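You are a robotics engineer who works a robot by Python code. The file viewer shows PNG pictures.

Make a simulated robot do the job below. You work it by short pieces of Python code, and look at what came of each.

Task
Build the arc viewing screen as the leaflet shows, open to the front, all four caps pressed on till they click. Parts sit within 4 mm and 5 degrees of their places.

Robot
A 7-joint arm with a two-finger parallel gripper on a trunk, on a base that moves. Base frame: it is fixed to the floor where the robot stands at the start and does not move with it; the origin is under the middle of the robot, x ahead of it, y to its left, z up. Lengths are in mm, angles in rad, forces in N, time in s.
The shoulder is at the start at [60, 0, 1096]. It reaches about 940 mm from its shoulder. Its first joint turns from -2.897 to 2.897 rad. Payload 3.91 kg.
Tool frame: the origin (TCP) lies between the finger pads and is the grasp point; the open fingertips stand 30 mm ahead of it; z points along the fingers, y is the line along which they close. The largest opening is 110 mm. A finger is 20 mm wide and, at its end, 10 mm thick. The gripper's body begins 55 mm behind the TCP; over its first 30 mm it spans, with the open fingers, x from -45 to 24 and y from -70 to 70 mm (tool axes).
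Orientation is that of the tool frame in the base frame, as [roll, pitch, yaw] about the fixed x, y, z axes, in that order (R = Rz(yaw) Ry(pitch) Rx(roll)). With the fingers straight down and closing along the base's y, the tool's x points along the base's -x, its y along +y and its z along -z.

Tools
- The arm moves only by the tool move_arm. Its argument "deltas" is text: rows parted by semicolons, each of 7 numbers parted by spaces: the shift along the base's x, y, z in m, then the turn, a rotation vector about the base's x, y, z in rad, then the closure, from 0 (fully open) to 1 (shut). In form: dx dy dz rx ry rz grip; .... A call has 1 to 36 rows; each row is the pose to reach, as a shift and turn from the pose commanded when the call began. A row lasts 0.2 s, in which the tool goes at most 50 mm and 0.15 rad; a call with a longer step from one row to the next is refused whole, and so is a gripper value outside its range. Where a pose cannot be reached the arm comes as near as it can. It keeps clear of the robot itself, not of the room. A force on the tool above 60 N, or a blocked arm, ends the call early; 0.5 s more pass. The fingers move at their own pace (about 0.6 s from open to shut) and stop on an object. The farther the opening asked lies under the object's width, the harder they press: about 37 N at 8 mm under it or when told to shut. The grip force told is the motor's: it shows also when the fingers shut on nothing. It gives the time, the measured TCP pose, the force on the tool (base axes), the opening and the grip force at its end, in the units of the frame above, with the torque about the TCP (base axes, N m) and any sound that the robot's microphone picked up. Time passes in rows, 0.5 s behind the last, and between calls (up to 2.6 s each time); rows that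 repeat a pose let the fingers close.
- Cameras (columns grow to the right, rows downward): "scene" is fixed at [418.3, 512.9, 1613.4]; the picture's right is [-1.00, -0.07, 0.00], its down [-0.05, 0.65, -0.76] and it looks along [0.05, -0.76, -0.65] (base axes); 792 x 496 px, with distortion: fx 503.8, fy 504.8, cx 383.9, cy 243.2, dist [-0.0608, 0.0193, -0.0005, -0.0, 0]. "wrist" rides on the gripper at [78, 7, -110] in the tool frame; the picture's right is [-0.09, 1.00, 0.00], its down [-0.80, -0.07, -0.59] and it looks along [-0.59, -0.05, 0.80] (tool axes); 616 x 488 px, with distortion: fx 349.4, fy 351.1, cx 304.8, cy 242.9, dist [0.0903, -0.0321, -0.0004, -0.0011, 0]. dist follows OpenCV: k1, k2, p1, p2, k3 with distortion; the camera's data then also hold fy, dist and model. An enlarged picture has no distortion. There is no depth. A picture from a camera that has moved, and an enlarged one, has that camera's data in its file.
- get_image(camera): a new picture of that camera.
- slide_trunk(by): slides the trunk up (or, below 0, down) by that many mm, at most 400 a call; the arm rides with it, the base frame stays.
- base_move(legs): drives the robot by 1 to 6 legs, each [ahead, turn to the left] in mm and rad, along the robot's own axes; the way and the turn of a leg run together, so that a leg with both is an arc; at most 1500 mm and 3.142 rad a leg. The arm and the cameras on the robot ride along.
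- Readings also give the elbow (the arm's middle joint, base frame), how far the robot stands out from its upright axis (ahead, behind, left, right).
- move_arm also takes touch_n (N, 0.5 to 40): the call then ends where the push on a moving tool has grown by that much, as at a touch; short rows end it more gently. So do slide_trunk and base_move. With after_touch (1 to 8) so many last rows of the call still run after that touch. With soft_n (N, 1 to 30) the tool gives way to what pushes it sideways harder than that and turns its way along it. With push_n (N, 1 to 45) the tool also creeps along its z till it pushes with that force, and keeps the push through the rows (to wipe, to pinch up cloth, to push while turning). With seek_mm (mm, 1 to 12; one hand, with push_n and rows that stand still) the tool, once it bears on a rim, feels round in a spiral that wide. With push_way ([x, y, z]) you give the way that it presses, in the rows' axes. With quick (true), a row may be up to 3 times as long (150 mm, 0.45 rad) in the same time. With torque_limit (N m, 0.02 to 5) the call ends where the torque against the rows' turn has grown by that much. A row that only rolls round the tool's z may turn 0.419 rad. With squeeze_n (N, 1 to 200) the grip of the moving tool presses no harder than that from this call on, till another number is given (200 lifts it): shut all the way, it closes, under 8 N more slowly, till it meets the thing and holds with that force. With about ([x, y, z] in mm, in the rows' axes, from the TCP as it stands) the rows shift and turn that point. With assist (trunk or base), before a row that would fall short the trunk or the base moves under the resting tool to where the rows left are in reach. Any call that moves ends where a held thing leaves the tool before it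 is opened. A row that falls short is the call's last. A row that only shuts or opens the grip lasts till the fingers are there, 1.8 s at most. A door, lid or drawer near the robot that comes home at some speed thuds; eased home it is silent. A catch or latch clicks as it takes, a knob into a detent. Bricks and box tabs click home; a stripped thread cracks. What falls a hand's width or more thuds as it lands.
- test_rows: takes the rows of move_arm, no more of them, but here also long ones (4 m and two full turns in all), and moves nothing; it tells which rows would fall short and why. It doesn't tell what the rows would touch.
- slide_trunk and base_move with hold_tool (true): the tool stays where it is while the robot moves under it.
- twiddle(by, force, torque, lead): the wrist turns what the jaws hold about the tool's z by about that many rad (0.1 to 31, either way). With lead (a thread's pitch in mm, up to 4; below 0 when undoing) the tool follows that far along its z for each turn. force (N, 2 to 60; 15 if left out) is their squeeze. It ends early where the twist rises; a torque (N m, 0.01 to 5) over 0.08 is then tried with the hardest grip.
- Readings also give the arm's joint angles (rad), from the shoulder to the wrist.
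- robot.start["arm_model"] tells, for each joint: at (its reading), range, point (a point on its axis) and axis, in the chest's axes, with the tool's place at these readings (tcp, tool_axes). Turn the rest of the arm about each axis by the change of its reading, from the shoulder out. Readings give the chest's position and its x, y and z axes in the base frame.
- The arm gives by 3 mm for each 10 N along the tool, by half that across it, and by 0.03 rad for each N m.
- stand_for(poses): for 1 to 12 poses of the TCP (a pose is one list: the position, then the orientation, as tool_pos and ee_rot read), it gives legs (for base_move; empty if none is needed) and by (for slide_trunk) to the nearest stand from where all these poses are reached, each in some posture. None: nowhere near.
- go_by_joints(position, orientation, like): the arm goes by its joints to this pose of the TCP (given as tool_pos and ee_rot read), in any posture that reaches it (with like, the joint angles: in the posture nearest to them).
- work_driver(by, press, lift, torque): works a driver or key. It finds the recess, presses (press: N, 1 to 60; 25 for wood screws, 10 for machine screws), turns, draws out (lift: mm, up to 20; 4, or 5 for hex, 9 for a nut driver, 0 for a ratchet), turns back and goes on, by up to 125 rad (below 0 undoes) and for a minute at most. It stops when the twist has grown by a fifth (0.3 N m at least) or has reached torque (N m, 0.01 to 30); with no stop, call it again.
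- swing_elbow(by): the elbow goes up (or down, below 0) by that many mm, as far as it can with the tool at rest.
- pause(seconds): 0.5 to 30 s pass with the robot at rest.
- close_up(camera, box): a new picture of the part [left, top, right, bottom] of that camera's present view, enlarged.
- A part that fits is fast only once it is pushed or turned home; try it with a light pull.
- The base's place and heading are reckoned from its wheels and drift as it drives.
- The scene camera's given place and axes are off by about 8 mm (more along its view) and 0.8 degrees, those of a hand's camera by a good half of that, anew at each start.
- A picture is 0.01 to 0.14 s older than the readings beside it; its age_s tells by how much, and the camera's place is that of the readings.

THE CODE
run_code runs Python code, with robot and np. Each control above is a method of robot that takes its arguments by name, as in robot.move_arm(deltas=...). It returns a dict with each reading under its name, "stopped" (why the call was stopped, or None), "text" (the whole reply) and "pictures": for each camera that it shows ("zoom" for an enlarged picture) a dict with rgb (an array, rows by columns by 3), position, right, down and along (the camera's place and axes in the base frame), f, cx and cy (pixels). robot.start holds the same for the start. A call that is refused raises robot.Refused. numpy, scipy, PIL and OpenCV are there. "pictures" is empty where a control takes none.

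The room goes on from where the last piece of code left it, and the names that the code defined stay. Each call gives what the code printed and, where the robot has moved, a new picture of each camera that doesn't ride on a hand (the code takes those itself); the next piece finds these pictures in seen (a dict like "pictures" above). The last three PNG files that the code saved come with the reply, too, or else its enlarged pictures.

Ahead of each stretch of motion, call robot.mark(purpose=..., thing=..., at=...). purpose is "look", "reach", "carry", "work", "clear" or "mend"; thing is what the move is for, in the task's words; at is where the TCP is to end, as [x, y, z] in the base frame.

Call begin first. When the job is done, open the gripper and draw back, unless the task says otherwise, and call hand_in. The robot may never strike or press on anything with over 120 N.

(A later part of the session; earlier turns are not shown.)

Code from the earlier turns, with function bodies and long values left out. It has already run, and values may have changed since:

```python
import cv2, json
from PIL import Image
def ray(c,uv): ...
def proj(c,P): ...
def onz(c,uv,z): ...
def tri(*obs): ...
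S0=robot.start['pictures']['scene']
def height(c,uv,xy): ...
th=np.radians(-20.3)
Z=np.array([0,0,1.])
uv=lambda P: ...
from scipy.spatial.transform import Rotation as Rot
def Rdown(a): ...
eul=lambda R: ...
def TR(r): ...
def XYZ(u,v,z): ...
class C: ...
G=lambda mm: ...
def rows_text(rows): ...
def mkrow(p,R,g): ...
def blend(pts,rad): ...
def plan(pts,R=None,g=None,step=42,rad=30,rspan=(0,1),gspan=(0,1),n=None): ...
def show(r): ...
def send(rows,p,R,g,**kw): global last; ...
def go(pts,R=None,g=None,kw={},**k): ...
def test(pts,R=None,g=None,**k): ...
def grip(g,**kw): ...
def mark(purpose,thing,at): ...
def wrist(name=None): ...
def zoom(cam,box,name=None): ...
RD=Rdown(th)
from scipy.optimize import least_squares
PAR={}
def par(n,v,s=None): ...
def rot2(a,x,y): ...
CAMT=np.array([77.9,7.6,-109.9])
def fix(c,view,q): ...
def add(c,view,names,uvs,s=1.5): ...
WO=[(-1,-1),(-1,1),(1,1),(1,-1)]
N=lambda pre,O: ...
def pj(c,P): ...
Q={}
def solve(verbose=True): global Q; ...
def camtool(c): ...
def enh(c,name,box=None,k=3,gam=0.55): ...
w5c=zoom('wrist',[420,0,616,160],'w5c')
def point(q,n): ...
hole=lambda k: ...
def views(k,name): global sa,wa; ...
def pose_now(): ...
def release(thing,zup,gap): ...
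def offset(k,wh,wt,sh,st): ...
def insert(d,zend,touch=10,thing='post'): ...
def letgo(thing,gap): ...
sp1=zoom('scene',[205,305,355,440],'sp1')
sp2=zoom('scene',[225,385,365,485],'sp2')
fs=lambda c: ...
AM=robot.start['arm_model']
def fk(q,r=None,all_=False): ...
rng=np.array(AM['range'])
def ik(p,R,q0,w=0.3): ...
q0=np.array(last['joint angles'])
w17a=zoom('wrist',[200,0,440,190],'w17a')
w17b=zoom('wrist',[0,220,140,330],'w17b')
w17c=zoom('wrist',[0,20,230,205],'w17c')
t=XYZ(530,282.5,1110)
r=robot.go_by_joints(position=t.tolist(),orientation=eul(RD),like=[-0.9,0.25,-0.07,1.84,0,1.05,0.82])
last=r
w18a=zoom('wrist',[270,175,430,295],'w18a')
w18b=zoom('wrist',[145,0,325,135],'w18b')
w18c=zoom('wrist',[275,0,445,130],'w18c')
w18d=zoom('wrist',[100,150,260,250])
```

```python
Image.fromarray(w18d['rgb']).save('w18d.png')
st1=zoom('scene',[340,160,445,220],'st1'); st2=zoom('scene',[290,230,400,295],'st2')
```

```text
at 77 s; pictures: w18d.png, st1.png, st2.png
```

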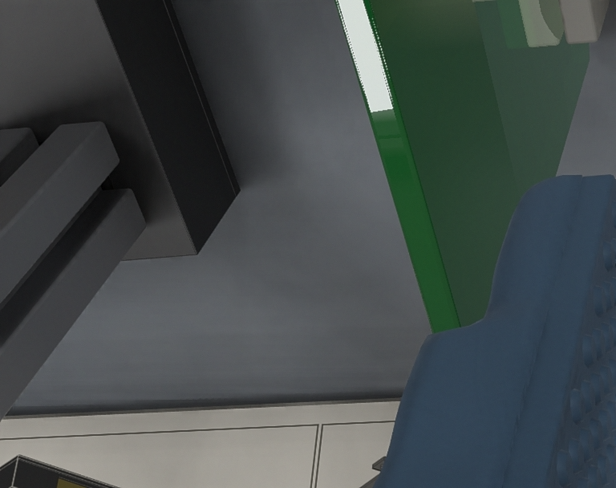

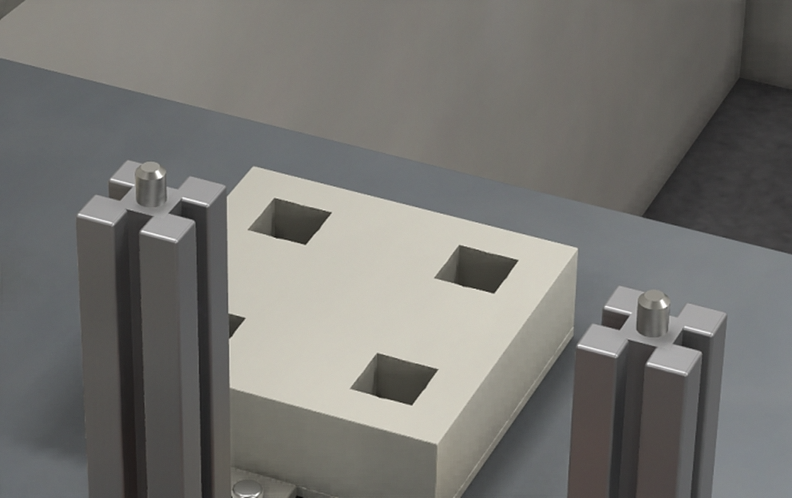

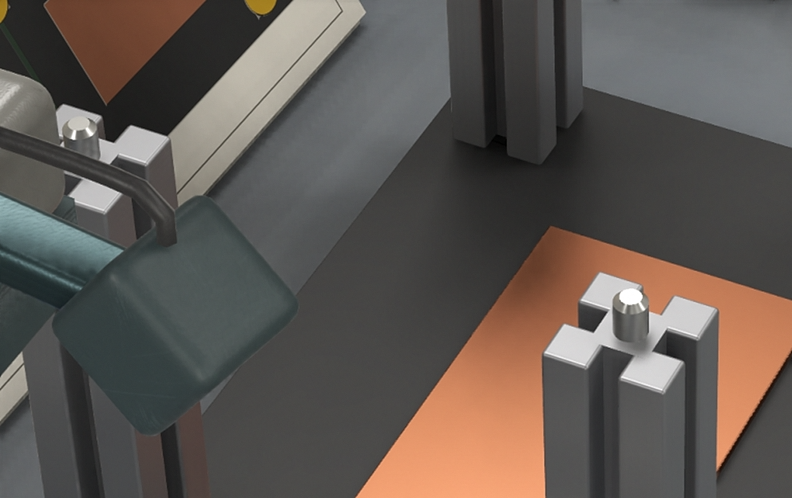

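```python
par('pz2',1057)
for k in 'ABCD': h=hole(k); par('p'+k,[h[0],h[1],0],[3,3,0.02])
for k,v in dict(rF=(627,283),g2F=(587,343),g2N=(472,343),g1F=(587,223),g1N=(472,223)).items(): par(k,[v[0],v[1],1024])
S3=[(1,1),(-1,1),(-1,-1)]
add(st1,'S',N(('post','A'),S3)+[('pin','A')]+N(('post','B'),S3)+[('pin','B')],[(77,215),(180,243),(226,185),(151,168),(577,347),(687,377),(727,313),(654,296)],2)
add(st2,'S',N(('post','D'),S3)+[('pin','D')]+N(('post','C'),S3)+[('pin','C')],[(542,353),(666,394),(720,308),(631,296),None,(104,214),(169,137),(79,124)],2)
add(w17b,'17',N(('post','C'),WO)+[('pin','C')],[(80,249),(291,231),(384,382),(195,396),(201,372)],2)
add(w17c,'17',[('top',1,1),('bot',1,1),('cu',1,1),('cu',-1,1)],[(466,459),(489,418),(233,342),(106,73)])
add(w18d,'18',[('top',1,1),('bot',1,1)],[(198,254),(240,191)])
F=lambda *a:[('free',x) for x in a]
add(w18a,'18',F('rF','g2F'),[(177,411),(512,215)],2); add(w18c,'18',F('g2N'),[(538,52)],2); add(w18b,'18',F('g1N'),[(66,145)],2); add(w17a,'17',F('g1N'),[(62,70)],2); add(w5c,'5',F('g1F'),[(520,361)],2)
add(sp1,'S',F('rF','g2F','g1N','g1F'),[(186,118),(168,266),(589,137),(352,48)],2.5); add(sp2,'S',F('g2N'),[(366,120)],2.5)
solve(2)
zt_=np.mean([Q[k][2] for k in('rF','g2F','g2N','g1F','g1N')])
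for c,u in [(w18a,(165,411)),(w18a,(189,411)),(w18a,(121,0)),(w18a,(153,0)),(w18b,(472,0)),(w18b,(510,0)),(w18b,(521,487)),(w18b,(552,487))]: print(uv(onz(fix(c,'18',Q),u,zt_)))
print('red near',uv(onz(fs(sp1),(608,288),zt_)), uv(onz(fs(sp1),(186,118),zt_)))
```

```text
he_t [1.3254, -1.9861, 4.7116] +- [0.302, 0.579, 1.339]
he_r [-0.0053, -0.0011, -0.001] +- [0.002, 0.002, 0.001]
sc_t [-1.7919, -6.9518, -5.4579] +- [1.752, 1.129, 2.044]
sc_r [-0.0096, 0.0046, -0.001] +- [0.001, 0.002, 0.001]
odo [-0.6444, 2.2703, 0.0025] +- [1.343, 1.389, 0.002]
zt [862.0694] +- [1.347]
base [531.0479, -16.6563, 0.0011, 897.3863] +- [0.778, 0.439, 0.001, 1.313]
bdim [94.5976, 134.8822, 69.9037, 110.0532, 10.2032] +- [0.182, 0.184, 0.142, 0.159, 0.046]
cu [-2.5915, -0.135, 42.1943, 69.6406, 899.8115] +- [0.221, 0.185, 0.185, 0.231, 1.343]
rack [631.1292, -316.2939, 0.0011, 897.3605, 59.732, 59.6532] +- [0.867, 0.468, 0.002, 1.36, 0.226, 0.139]
pw [14.6885] +- [0.057]
pz [1057.5569] +- [1.307]
pinh [10.2022] +- [0.186]
fing [0.0182, 1.1235, -0.1155] +- [0.389, 0.409, 0.599]
pNL [597.0626, -281.9173, -0.0034] +- [0.762, 0.32, 0.006]
pFL [664.7112, -281.9334, -0.0106] +- [0.829, 0.361, 0.008]
pNR [597.1231, -349.6969, -0.0031] +- [0.78, 0.421, 0.006]
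pFR [664.9627, -349.7208, 0.0002] +- [0.925, 0.849, 0.02]
v0 [-0.0006, 0.002, 0.1637, -0.0003, -0.0019, 0.0] +- [0.3, 0.3, 0.303, 0.001, 0.001, 0.001]
v1 [-0.0335, 0.1054, -0.0819, 0.0009, 0.0017, 0.0005] +- [0.29, 0.296, 0.291, 0.001, 0.001, 0.001]
v2 [0.0373, -0.2232, 0.193, -0.0006, -0.0005, 0.0008] +- [0.241, 0.273, 0.253, 0.001, 0.001, 0.001]
v3 [0.0214, 0.1643, -0.1364, -0.0001, -0.0003, -0.0008] +- [0.241, 0.264, 0.237, 0.001, 0.001, 0.001]
tw [10.023] +- [0.085]
ten5 [601.012, 93.6138, -0.0013, 922.4618] +- [0.806, 0.406, 0.009, 1.378]
v5 [0.1677, -0.1425, 0.0572, -0.0015, -0.0012, 0.0005] +- [0.283, 0.288, 0.282, 0.001, 0.001, 0.001]
pz2 [1057.3336] +- [1.481]
pA [600.9259, -126.1852, 0.0076] +- [0.951, 1.294, 0.015]
pB [460.9393, -126.0969, 0.003] +- [0.843, 1.342, 0.014]
pC [601.2115, 94.3247, -0.0008] +- [0.966, 0.941, 0.007]
pD [460.4682, 93.9498, 0.0012] +- [0.859, 1.008, 0.013]
rF [626.11, 283.8408, 1028.1229] +- [1.944, 0.552, 2.358]
g2F [587.7776, 343.1958, 1026.6786] +- [1.316, 0.59, 1.938]
g2N [472.5125, 343.253, 1025.8938] +- [0.822, 0.528, 1.748]
g1F [587.8805, 223.1707, 1025.3919] +- [0.89, 0.811, 1.58]
g1N [473.2321, 223.7209, 1025.6176] +- [0.833, 0.78, 2.572]
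v17 [-0.4939, 0.0919, -0.0644, 0.0004, 0.0015, -0.0004] +- [0.361, 0.282, 0.285, 0.001, 0.001, 0.001]
v18 [0.1898, -0.036, -0.1206, 0.0014, 0.0006, -0.0003] +- [0.291, 0.281, 0.3, 0.001, 0.001, 0.001]
[('S', 0.7), ('S', 0.6), ('S', 1.0), ('S', 0.9), ('S', 0.8), ('S', 0.5), ('S', 0.8), ('0', 0.7), ('1', 0.8), ('2', 0.3), ('S', 1.0), ('0', 0.5), ('1', 0.4), ('2', 0.6), ('2', 0.7), ('S', 0.5), ('S', 1.0), ('S', 1.1), ('S', 0.9), ('T', 2.6), ('T', 2.7), ('T', 2.7), ('3', 1.5), ('3', 0.6), ('3', 0.6), ('3', 0.6), ('5', 0.5), ('5', 0.1), ('S', 0.4), ('S', 0.7), ('S', 0.8), ('17', 1.6), ('17', 0.6), ('18', 0.9), ('18', 0.2), ('18', 0.4), ('18', 2.0), ('17', 2.7), ('5', 0.1), ('S', 0.8), ('S', 1.5)]
[ 627.68  281.49 1026.34]
[ 628.08  286.   1026.34]
[ 542.88  281.25 1026.34]
[ 543.31  286.08 1026.34]
[ 461.52  281.17 1026.34]
[ 461.95  286.01 1026.34]
[ 526.17  280.88 1026.34]
[ 526.61  285.81 1026.34]
red near [ 432.79  282.85 1026.34] [ 626.66  283.18 1026.34]
at 77 s; pictures: none, as the robot has not moved
```

```python
def ok(pts,R=None,g=None,**k):
    rows,p,R,g=plan(pts,R,g,**k); tx=robot.test_rows(deltas=rows_text(rows))['text']; print(len(rows),tx); return 'every row is in reach' in tx
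t=XYZ(530.3,283.3,1012); mark('reach','red pane',t)
assert ok([t],g=G(20))
r=go([t],g=G(20))
pn=uv(pose_now()[0]); print(pn); w19=wrist('w19')
RR=Rdown(th-np.pi/2)
ok([C.p+Z*222,XYZ(601,-16.2,1234),XYZ(601,-16.2,1040)],RR,rspan=(0.31,0.7),rad=24)
```

```text
4 every row is in reach
t 77.9 uvz [ 530.78  281.   1013.5 ] cmd [ 530.3  283.3 1012. ] rot(deg,uvz) [ 0.03 -0.23 -0.02] F [-0.2   0.25  0.  ] T [0.   0.02 0.  ] gap 21.2 gf 0.1 stopped None
    joint angles: [-0.902, 0.38, -0.073, 1.965, 0.035, 0.798, 0.801]
    joints allow a turn about the tool's z of: [3.142, -4.712]
[ 531.    281.13 1013.6 ]
Traceback (most recent call last):
  File "code42", line 9, in <module>
    ok([C.p+Z*222,XYZ(601,-16.2,1234),XYZ(601,-16.2,1040)],RR,rspan=(0.31,0.7),rad=24)
    ~~^^^^^^^^^^^^^^^^^^^^^^^^^^^^^^^^^^^^^^^^^^^^^^^^^^^^^^^^^^^^^^^^^^^^^^^^^^^^^^^^
  File "code42", line 3, in ok
    rows,p,R,g=plan(pts,R,g,**k); tx=robot.test_rows(deltas=rows_text(rows))['text']; print(len(rows),tx); return 'every row is in reach' in tx
                                     ~~~~~~~~~~~~~~~^^^^^^^^^^^^^^^^^^^^^^^^
Refused: the rows must be a list of 1 to 36 entries
at 78 s; pictures: scene, w19.png
```

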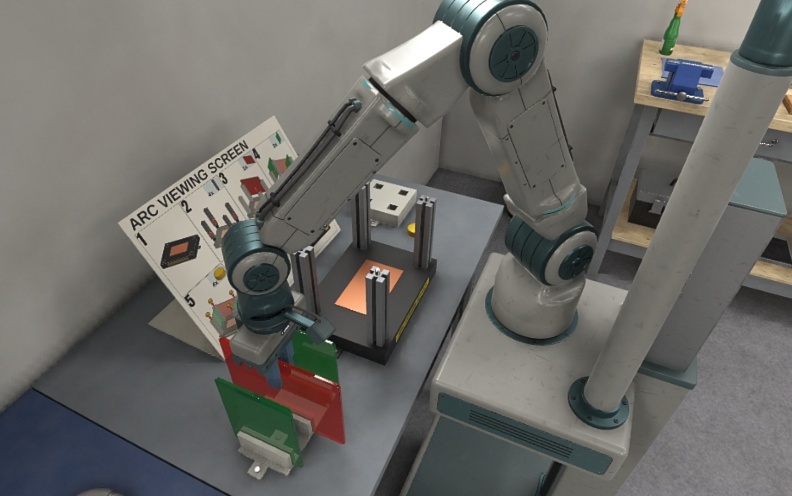

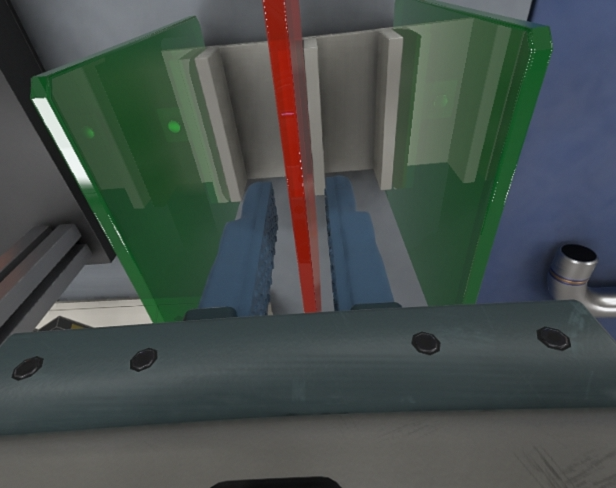

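```python
w19a=zoom('wrist',[215,170,395,315],'w19a'); w19b=zoom('wrist',[10,50,120,137],'w19b'); w19c=zoom('wrist',[485,0,595,87],'w19c')
cT=fix(w19,'T',Q)
for u in [(274,0),(311,310)]: print(onz(cT,u,-12.5))
ok([C.p+Z*222,XYZ(601,-16.2,1234),XYZ(601,-16.2,1206)],RR,rspan=(0.4,0.95),rad=24)
```

```text
[ 72.32   1.8  -12.5 ]
[-24.27   2.24 -12.5 ]
30 every row is in reach
at 78 s; pictures: scene, w19a.png, w19b.png, w19c.png
```

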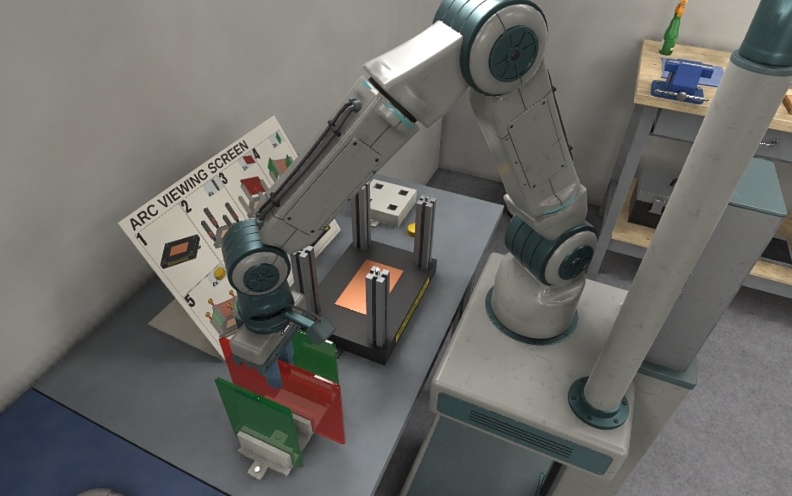

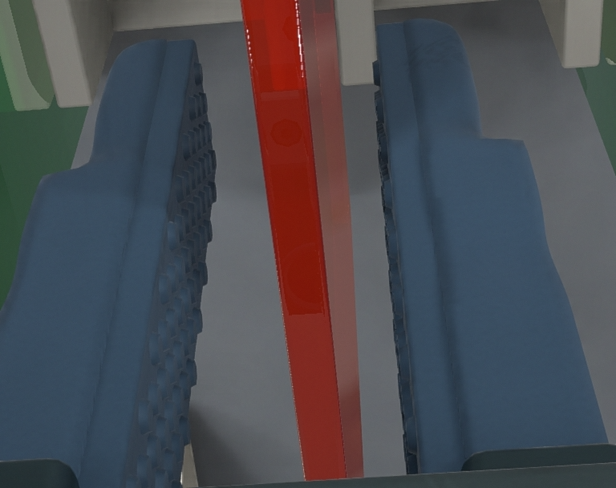

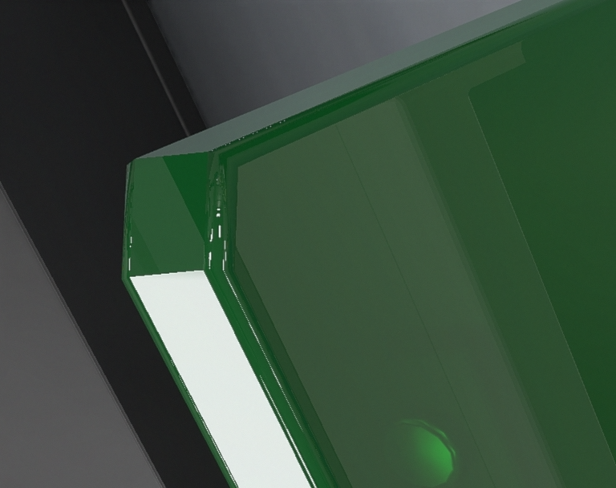

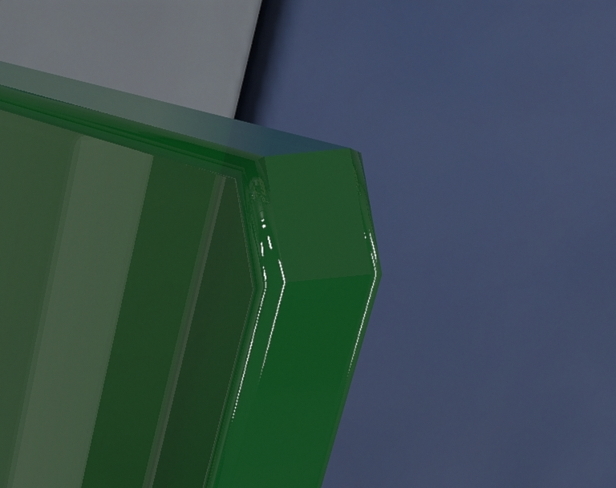

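```python
print(onz(fix(w19b,'T',Q),(168,273),-12.3),onz(fix(w19c,'T',Q),(330,278),-12.3))
t=C.p+XYZ(-0.6,2.0,0)
r=send([mkrow(t,RD,G(14)),mkrow(t,RD,1.0)],t,RD,1.0)
pg=uv(pose_now()[0]); print(pg)
w20b=zoom('wrist',[10,50,120,137],'w20b'); w20c=zoom('wrist',[485,0,595,87],'w20c')
assert 1.5<last['finger_gap']<7
C.p=XYZ(*pg)
t=XYZ(601,-16.1,1210); mark('carry','red pane',XYZ(601,-16.1,1043))
pts=[C.p+Z*222,XYZ(601,-16.1,1235),t]
assert ok(pts,RR,rspan=(0.4,0.95),rad=22)
r=go(pts,RR,rspan=(0.4,0.95),rad=22)
print(uv(pose_now()[0])); w21=wrist('w21')
```

```text
[ 56.98 -58.04 -12.3 ] [ 57.13  61.46 -12.3 ]
t 78.5 uvz [ 529.46  284.56 1013.8 ] cmd [ 529.7  285.3 1012. ] rot(deg,uvz) [-0.21 -0.17 -0.02] F [ 0.29 -0.21  2.6 ] T [-0.08  0.   -0.01] gap 4.4 gf 37.2 stopped None
    joint angles: [-0.908, 0.384, -0.073, 1.957, 0.031, 0.801, 0.806]
    joints allow a turn about the tool's z of: [3.142, -4.712]
[ 530.48  284.22 1013.49]
30 every row is in reach
t 84.8 uvz [ 599.98  -14.44 1209.3 ] cmd [ 601.   -16.1 1210. ] rot(deg,uvz) [ -0.02  -0.16 -89.86] F [ 0.31 -0.84 -2.5 ] T [-0.01 -0.04 -0.04] gap 4.4 gf 37.5 stopped None
    joint angles: [-0.508, -0.023, -0.391, 1.88, -0.01, 1.281, 1.676]
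    joints allow a turn about the tool's z of: [1.222, -4.538]
[ 598.9   -14.04 1209.34]
at 85 s; pictures: scene, w20b.png, w20c.png, w21.png
```

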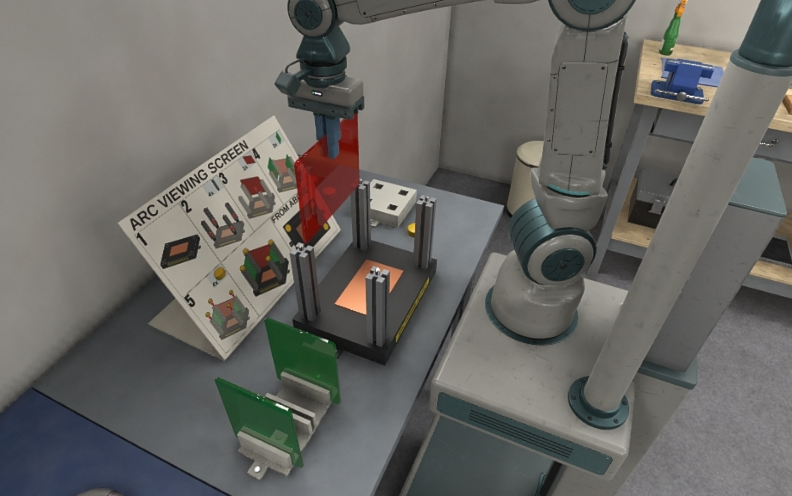

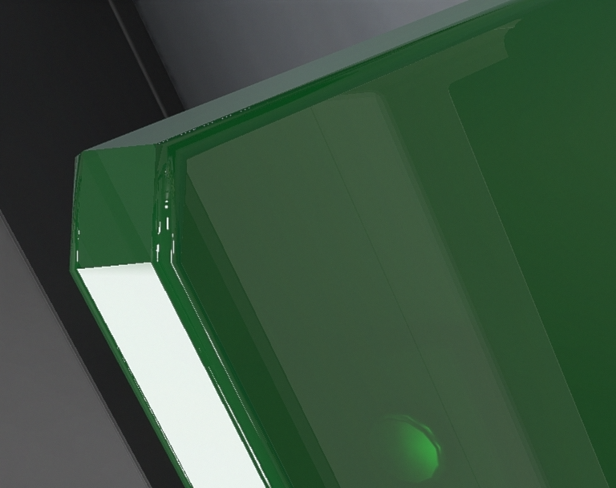

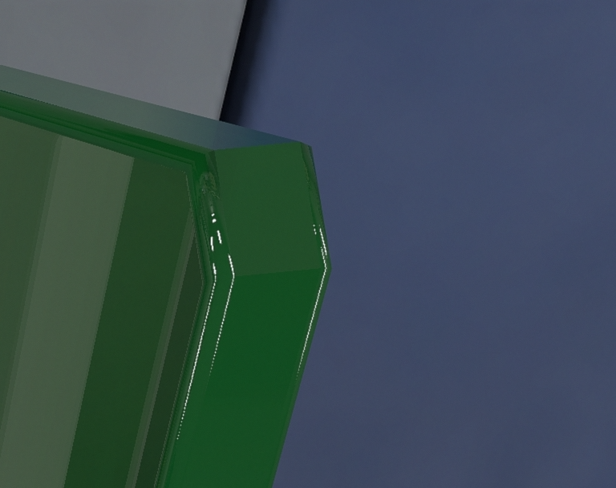

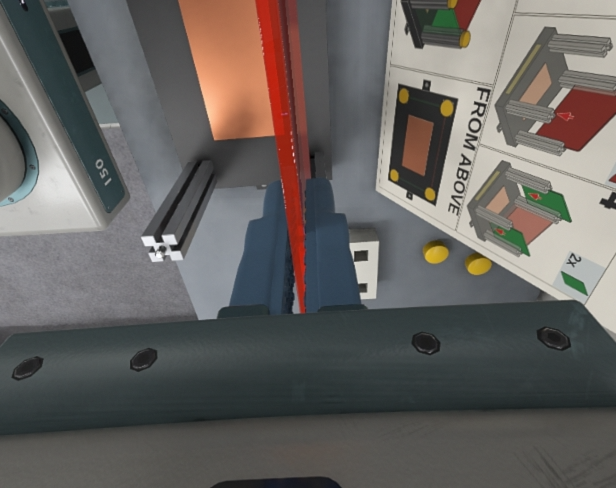

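```python
def szoom(P,name,hw=50):
    c=proj(fs(S0),P)[0]; return zoom('scene',[c[0]-hw,c[1]-hw*.63,c[0]+hw,c[1]+hw*.63],name)
ptop=lambda k: XYZ(Q['p'+k][0],Q['p'+k][1],Q['pz2'][0])
s21a=szoom(ptop('A'),'s21a'); s21c=szoom(ptop('C'),'s21c')
w21b=zoom('wrist',[120,120,290,270],'w21b'); w21c=zoom('wrist',[405,215,515,300])
```

```text
at 85 s; pictures: s21a.png, s21c.png, w21b.png
```

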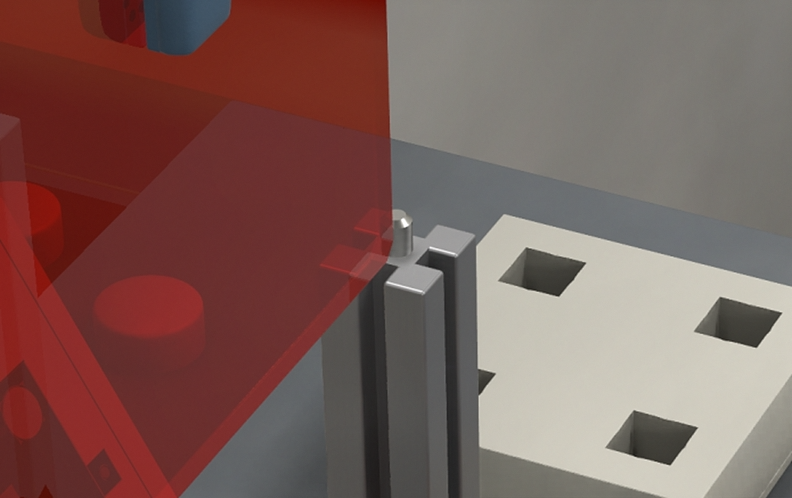

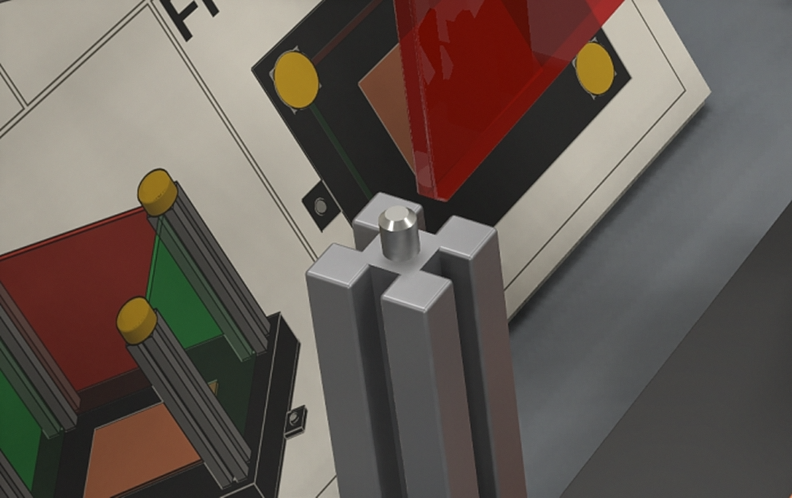

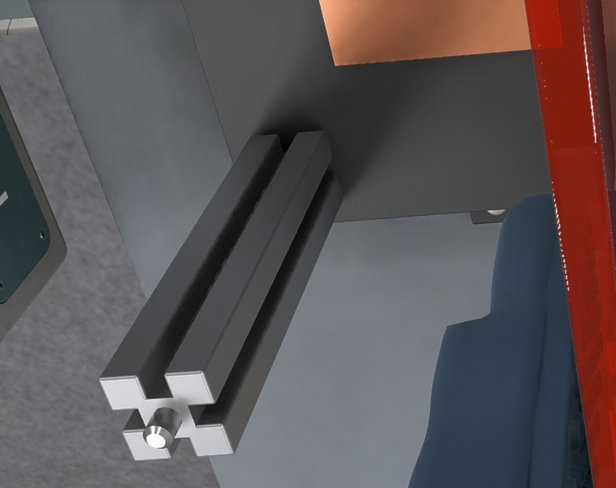

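```python
RO=[(-1,1),(1,1),(1,-1),(-1,-1)]
add(w21b,'21',N(('post','B'),RO)+[('pin','B'),('cu',-1,-1)],[(99,378),(203,371),(234,452),(135,461),(156,440),(336,66)])
add(s21c,'S',N(('post','C'),S3)+[('pin','C')],[(306,272),(427,313),(498,227),(397,214)],2)
add(w19b,'19',F('g1N'),[(168,273)],2); add(w19c,'19',F('g2N'),[(330,278)],2)
for n in PAR:
    if n.startswith('v'): PAR[n][1]=np.array([.6,.6,.6,.0015,.0015,.0015])
solve(False)
def toolfit(c,view):
    p,R=camtool(c); e=Q['v'+view]; R2=Rot.from_rotvec(e[3:])*R; return np.array(c['position'])+e[:3]-R2.apply(CAMT),R2
p,R=toolfit(w21,'21'); print(uv(p),np.degrees(uv((R*RR.inv()).as_rotvec())),Q['v21'],{k:Q[k] for k in('pA','pB','pC','pD','pz2','he_t','g1N','g2N','g1F','g2F','zt')})
def overlay(c,polys,name,box,k=3):
    a=c['rgb'][box[1]:box[3],box[0]:box[2]].astype(float); a=(np.clip(a/np.percentile(a,99.5),0,1)**0.7*255).astype('uint8')
    a=cv2.resize(a,None,fx=k,fy=k,interpolation=cv2.INTER_CUBIC)
    for P,col in polys:
        u=(pj(c,np.array(P))-box[:2]+0.5)*k-0.5
        cv2.polylines(a,[np.round(u*16).astype(np.int32)],False,col,1,cv2.LINE_AA,4)
    Image.fromarray(a).save(name+'.png')
def paneout(p,R,hw,zb,x0=0):
    return [([p+R.apply([x+x0,y,z]) for x,z in[(hw,0),(hw,zb-4),(hw-4,zb),(-hw+4,zb),(-hw,zb-4),(-hw,0)]],(255,255,0)) for y in(-2.5,2.5)]
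def postout(k):
    q=[(15,15),(4,15),(4,7),(-4,7),(-4,15)]; P=[]
    for i in range(4): P+=[ptop(k)+XYZ(*rot2(i*np.pi/2,*a),0) for a in q]
    return [(P+P[:1],(0,255,255))]
overlay(fs(s21a),paneout(p,R,101.3,145.5)+postout('A'),'oa',[270,160,530,340]); overlay(fs(s21c),paneout(p,R,101.3,145.5)+postout('C'),'oc',[280,130,540,330])
```

```text
[ 598.38  -14.35 1209.61] [-0.14 -0.1   0.26] [ 0.18 -0.66  0.13 -0.   -0.    0.  ] {'pA': array([ 600.94, -125.64,    0.01]), 'pB': array([ 460.95, -125.28,    0.  ]), 'pC': array([601.08,  94.44,  -0.  ]), 'pD': array([460.63,  94.4 ,   0.  ]), 'pz2': array([1057.5]), 'he_t': array([ 1.15, -2.1 ,  4.82]), 'g1N': array([ 473.53,  223.76, 1025.64]), 'g2N': array([ 473.35,  343.12, 1025.5 ]), 'g1F': array([ 588.32,  223.28, 1025.41]), 'g2F': array([ 588.61,  343.03, 1026.17]), 'zt': array([862.04])}
at 85 s; pictures: oa.png, oc.png
```

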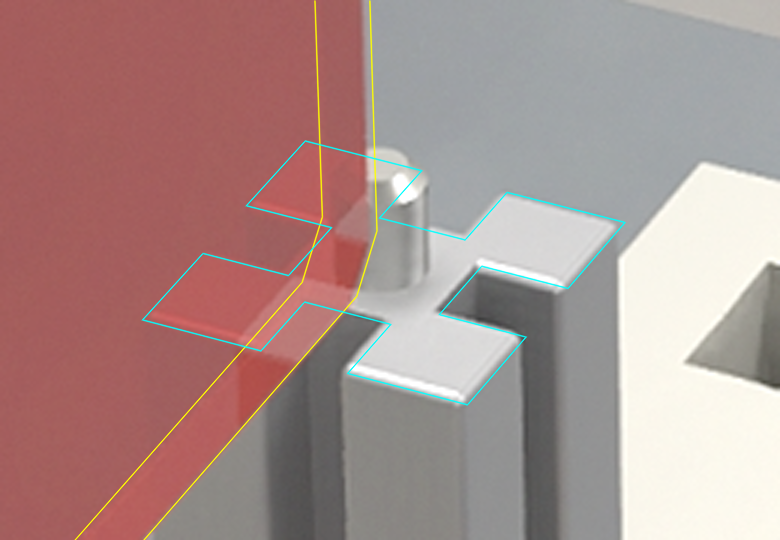

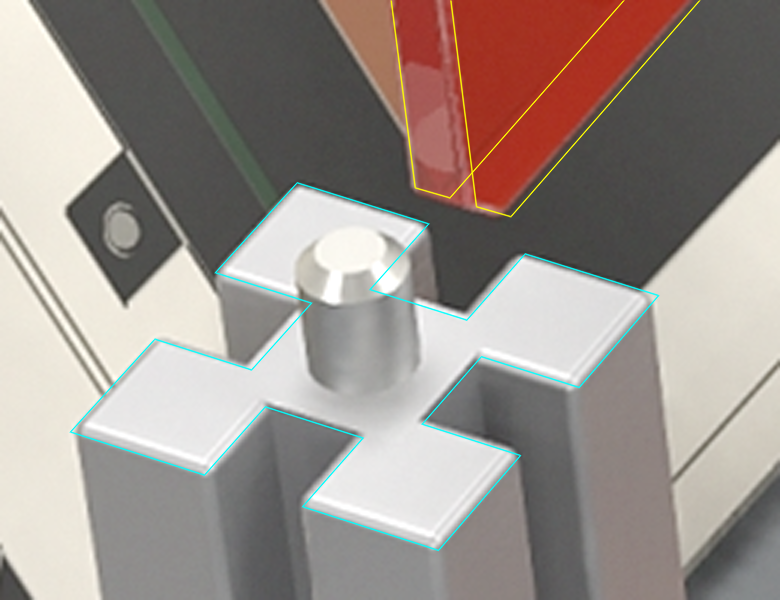

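```python
def slide(d,dyaw,zend,touch=8):
    R=Rot.from_rotvec([0,0,np.radians(dyaw)])*C.R
    a=C.p+XYZ(d[0],d[1],-1.5); t=a.copy(); t[2]=zend
    zs=[a[2],a[2]-3]+list(np.linspace(a[2]-3,zend,int(np.ceil((a[2]-3-zend)/10))+1)[1:])
    rows=[mkrow([a[0],a[1],z],R,C.g) for z in zs]
    tx=robot.test_rows(deltas=rows_text(rows))['text']; assert 'every row' in tx, tx
    r=send(rows,t,R,C.g,touch_n=touch)
    if r['stopped']: C.p=pose_now()[0]
    return r
r=slide((2.0,-0.9),-0.22,1036)
w22=wrist('w22'); s22=zoom('scene',[270,165,450,345],'s22')
```

```text
t 92.5 uvz [ 602.16  -15.45 1043.4 ] cmd [ 603.  -17. 1036.] rot(deg,uvz) [ -0.07  -0.02 -90.26] F [-1.03  0.47 -0.8 ] T [0.01 0.03 0.01] gap 4.4 gf 37.2 stopped stopped in row 19: the force on the tool changed by as much as was asked; the commanded pose now lies on the row's line, as far along as the tool got
    joint angles: [-0.456, 0.182, -0.379, 2.169, 0.091, 0.805, 1.583]
    joints allow a turn about the tool's z of: [2.443, -4.712]
    stopped in row 19: the force on the tool changed by as much as was asked; the commanded pose now lies on the row's line, as far along as the tool got
at 93 s; pictures: scene, w22.png, s22.png
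```

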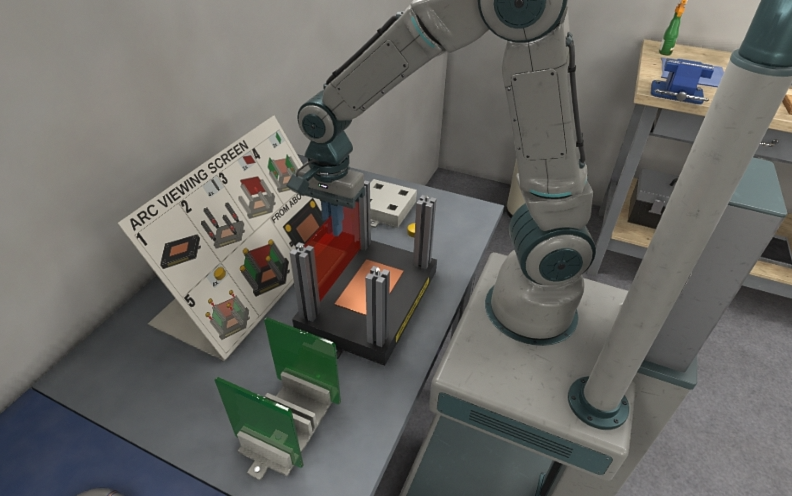

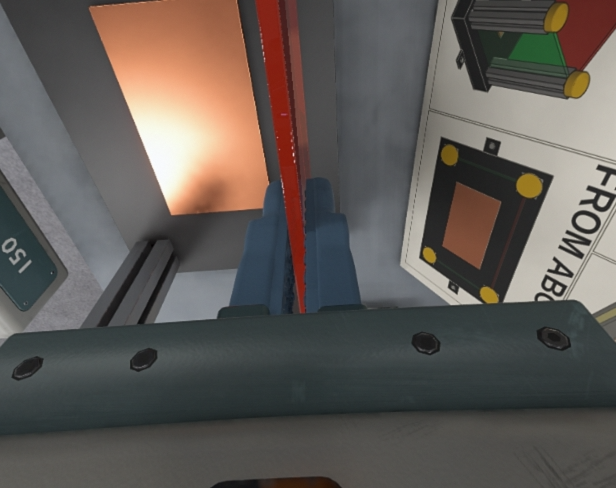

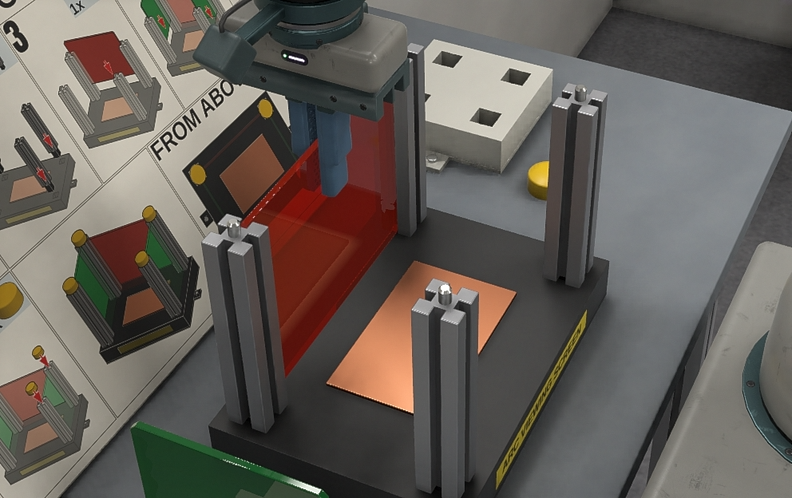

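```python
t=XYZ(530.8,223.8,1013)
pts=[C.p+Z*76,XYZ(530.8,223.8,1119),t]
assert ok(pts,RD,rspan=(0.12,0.85),rad=26)
letgo('red pane',22)
mark('reach','green pane',t)
r=go(pts,RD,rspan=(0.12,0.85),rad=26)
print(uv(pose_now()[0])); w23=wrist('w23'); w23a=zoom('wrist',[215,20,325,107],'w23a'); w23b=zoom('wrist',[250,230,360,317],'w23b')
```

```text
23 every row is in reach
t 93.1 uvz [ 602.41  -15.25 1043.4 ] cmd [ 601.95  -14.71 1043.52] rot(deg,uvz) [ -0.07  -0.02 -90.26] F [ 0.06  0.13 -0.2 ] T [ 0.01 -0.01 -0.01] gap 21.8 gf 0.0 stopped None
    mean force: [-0.11, -0.2, -0.47]
    joint angles: [-0.456, 0.183, -0.379, 2.168, 0.091, 0.805, 1.583]
    joints allow a turn about the tool's z of: [2.443, -4.712]
t 98.1 uvz [ 531.86  222.44 1014.  ] cmd [ 530.8  223.8 1013. ] rot(deg,uvz) [-0.38  0.17 -0.07] F [ 0.13 -1.23  0.3 ] T [-0.02 -0.01 -0.03] gap 21.8 gf 0.0 stopped None
    joint angles: [-0.728, 0.293, 0.017, 2.098, -0.01, 0.756, 0.742]
    joints allow a turn about the tool's z of: [3.316, -4.712]
[ 531.57  222.75 1013.61]
at 98 s; pictures: scene, w23.png, w23a.png, w23b.png
```

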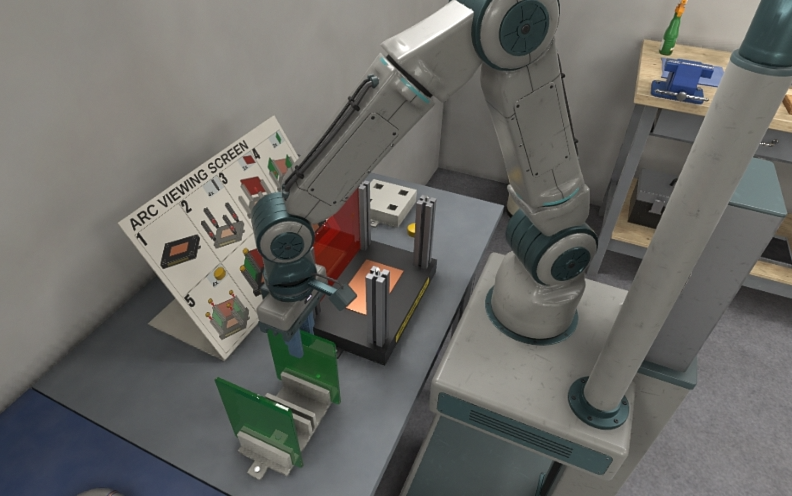

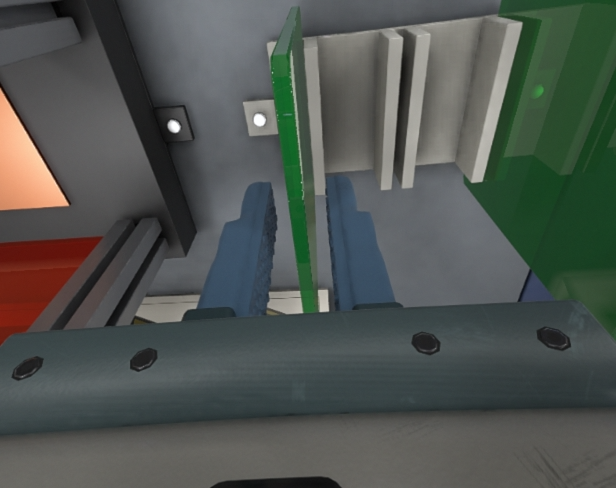

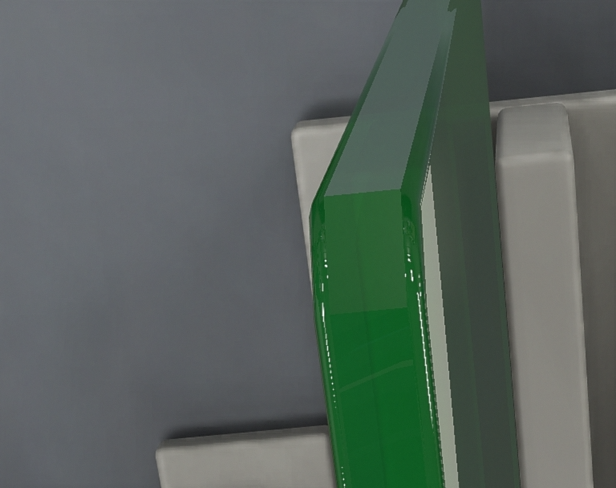

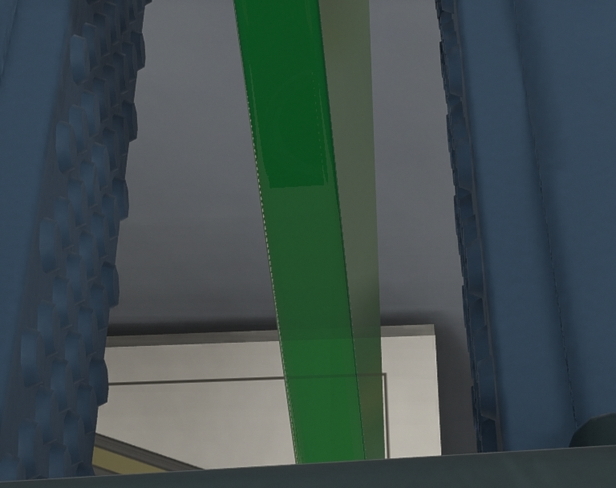

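```python
a=onz(fix(w23a,'T',Q),(369,311),-12); b=onz(fix(w23b,'T',Q),(331,460),-12); print(a,b)
p,R=pose_now(); e=(R*RD.inv()).as_rotvec(); print(np.degrees(uv(e)))
C.R=Rot.from_rotvec(e*0.8)*RD; C.p=p
dv=b[1]+(a[1]-b[1])*(0-b[0])/(a[0]-b[0]); du=-(a[0]-57.4); print(du,dv)
assert abs(du)<3 and abs(dv)<3
t=C.p+XYZ(du,dv,0)
r=send([mkrow(t,RD,G(14)),mkrow(t,RD,1.0)],t,RD,1.0)
pg=uv(pose_now()[0]); print(pg)
assert 1.5<last['finger_gap']<7
t=XYZ(531,-125.6,1208); mark('carry','green pane',XYZ(531,-125.6,1043))
pts=[C.p+Z*222,XYZ(531,-125.6,1235),t]
assert ok(pts,rad=26)
r=go(pts,rad=26)
print(uv(pose_now()[0])); w24=wrist(); w24a=zoom('wrist',[235,0,345,87],'w24a')
s24a=szoom(ptop('A'),'s24a'); s24b=szoom(ptop('B'),'s24b')
```

```text
[ 57.64   1.25 -12.  ] [-26.03   1.36 -12.  ]
[-0.36  0.17 -0.05]
-0.23808638886408318 1.327733728167831
t 98.8 uvz [ 531.89  223.51 1013.9 ] cmd [ 531.33  224.08 1013.61] rot(deg,uvz) [ 0.15 -0.06 -0.02] F [-0.41  0.81  0.2 ] T [0.03 0.   0.02] gap 4.6 gf 37.4 stopped None
    joint angles: [-0.726, 0.291, 0.019, 2.103, -0.007, 0.744, 0.74]
    joints allow a turn about the tool's z of: [3.316, -4.712]
[ 531.42  223.69 1013.52]
20 every row is in reach
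t 103.1 uvz [ 531.39 -125.33 1206.5 ] cmd [ 531.  -125.6 1208. ] rot(deg,uvz) [ 0.32 -0.06 -0.13] F [-0.42  0.27 -0.5 ] T [-0.    0.01  0.  ] gap 4.6 gf 37.0 stopped None
    joint angles: [-0.393, -0.216, -0.524, 2.044, -0.105, 1.285, -0.101]
    joints allow a turn about the tool's z of: [3.142, -4.014]
[ 531.26 -125.24 1207.01]
at 103 s; pictures: scene, w24a.png, s24a.png, s24b.png
```

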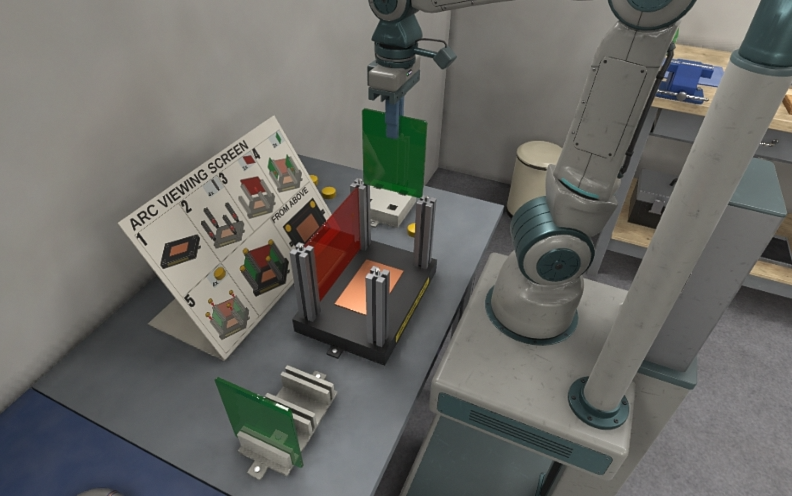

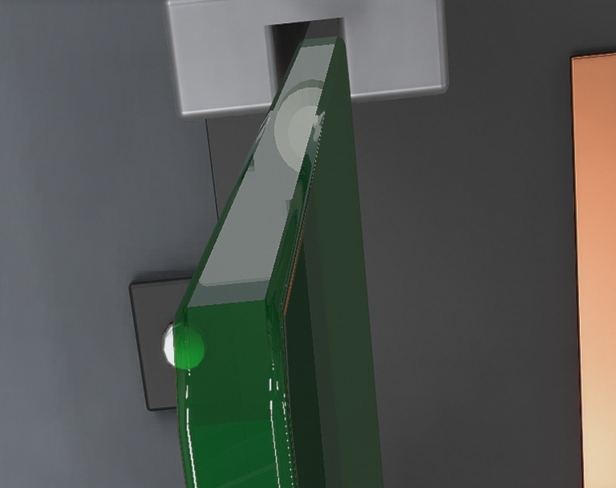

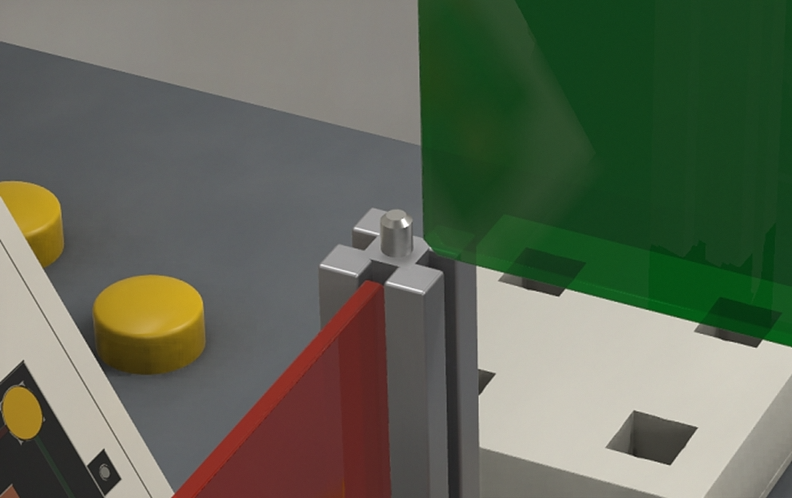

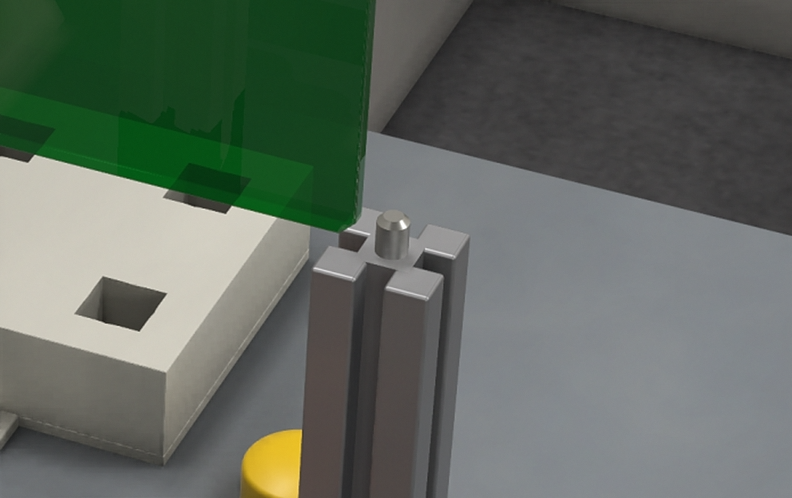

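```python
p,R=pose_now(); e=np.degrees(uv((R*RD.inv()).as_rotvec())); print(e)
def slide(d,drot,zend,touch=8):
    R=Rot.from_rotvec(np.radians(XYZ(*drot)))*C.R; Rn=C.R
    a=C.p+XYZ(d[0],d[1],-0.5); t=a.copy(); t[2]=zend
    zs=[a[2],a[2]-2]+list(np.linspace(a[2]-2,zend,int(np.ceil((a[2]-2-zend)/10))+1)[1:])
    rows=[mkrow([a[0],a[1],z],R,C.g) for z in zs]
    tx=robot.test_rows(deltas=rows_text(rows))['text']; assert 'every row' in tx, tx
    r=send(rows,t,Rn,C.g,touch_n=touch)
    if r['stopped']: C.p=pose_now()[0]
    return r
r=slide((0.1,-1.05),(-0.22,0,0.08),1036)
w25=wrist('w25'); s25=zoom('scene',[310,160,460,290],'s25')
```

```text
[ 0.29 -0.12 -0.07]
t 110.8 uvz [ 531.39 -127.35 1042.7 ] cmd [ 531.1  -126.65 1036.  ] rot(deg,uvz) [-0.15 -0.17  0.04] F [-0.21 -0.29  0.7 ] T [-0.    0.03 -0.03] gap 4.6 gf 36.8 stopped stopped in row 19: the force on the tool changed by as much as was asked; the commanded pose now lies on the row's line, as far along as the tool got
    joint angles: [-0.347, 0.024, -0.581, 2.358, 0.017, 0.761, -0.257]
    joints allow a turn about the tool's z of: [3.142, -2.618]
    stopped in row 19: the force on the tool changed by as much as was asked; the commanded pose now lies on the row's line, as far along as the tool got
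at 111 s; pictures: scene, w25.png, s25.png
```

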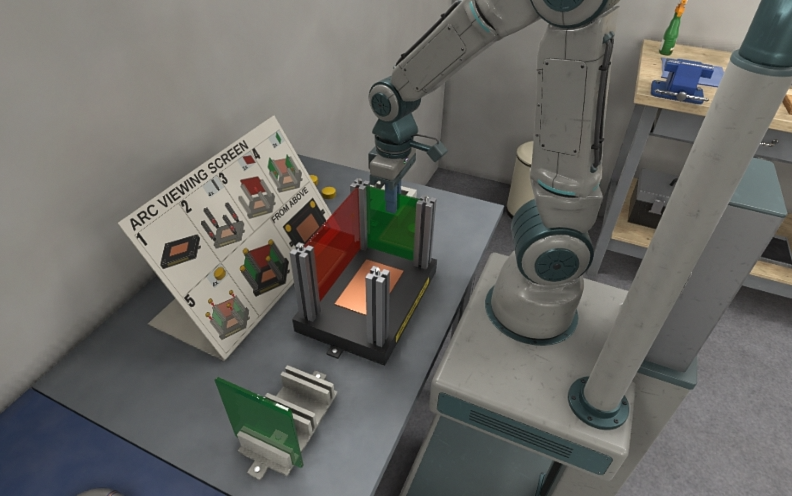

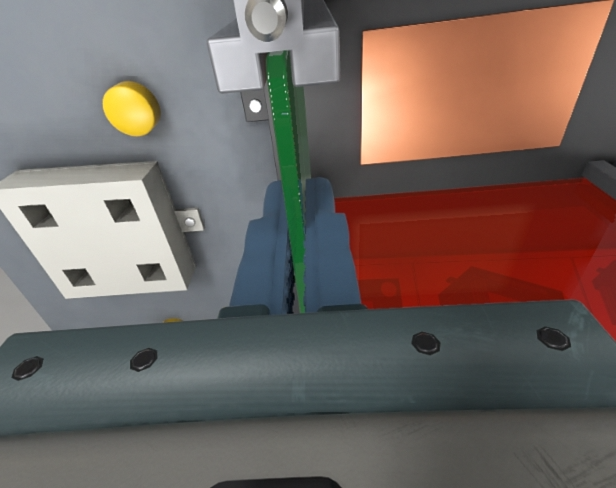

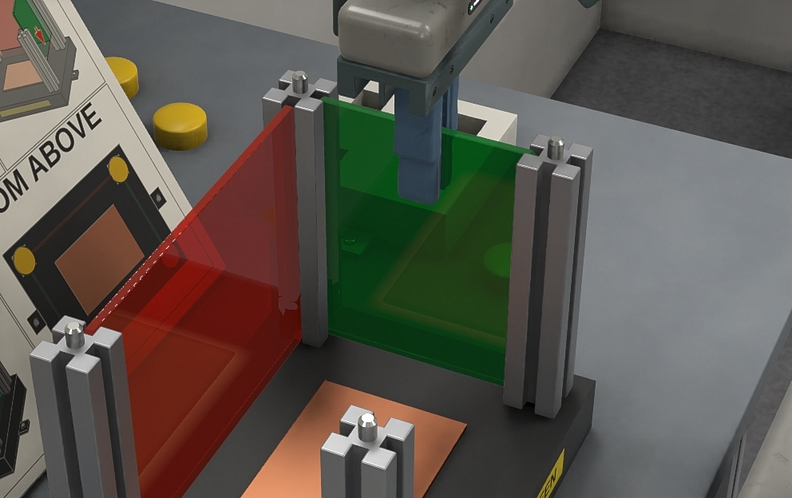

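```python
w25a=zoom('wrist',[75,65,185,152]); w25b=zoom('wrist',[200,0,345,110]); w25c=zoom('wrist',[0,150,210,310])
t=XYZ(530.8,343.8,1013)
pts=[C.p+Z*76,XYZ(530.8,343.8,1119),t]
assert ok(pts,RD,rad=28)
letgo('green pane',22)
mark('reach','green pane',t)
r=go(pts,RD,rad=28)
print(uv(pose_now()[0])); w26=wrist('w26'); w26a=zoom('wrist',[215,20,325,107],'w26a'); w26b=zoom('wrist',[250,230,360,317],'w26b')
```

```text
22 every row is in reach
t 111.4 uvz [ 531.39 -127.35 1042.6 ] cmd [ 532.28 -127.06 1043.23] rot(deg,uvz) [-0.15 -0.17  0.04] F [ 0.52  0.62 -0.6 ] T [-0.03 -0.02 -0.03] gap 21.4 gf 0.1 stopped None
    mean force: [-0.15, -0.1, 0.06]
    joint angles: [-0.347, 0.026, -0.581, 2.358, 0.019, 0.759, -0.257]
    joints allow a turn about the tool's z of: [3.142, -2.618]
t 116.3 uvz [ 529.48  345.03 1014.  ] cmd [ 530.8  343.8 1013. ] rot(deg,uvz) [-0.15 -0.17  0.04] F [ 0.48 -0.14 -0.1 ] T [-0.01 -0.06  0.03] gap 21.4 gf 0.0 stopped None
    joint angles: [-0.899, 0.482, 0.038, 1.794, -0.028, 0.867, 0.941]
    joints allow a turn about the tool's z of: [2.967, -4.712]
[ 529.17  345.38 1013.35]
at 116 s; pictures: scene, w26.png, w26a.png, w26b.png
```

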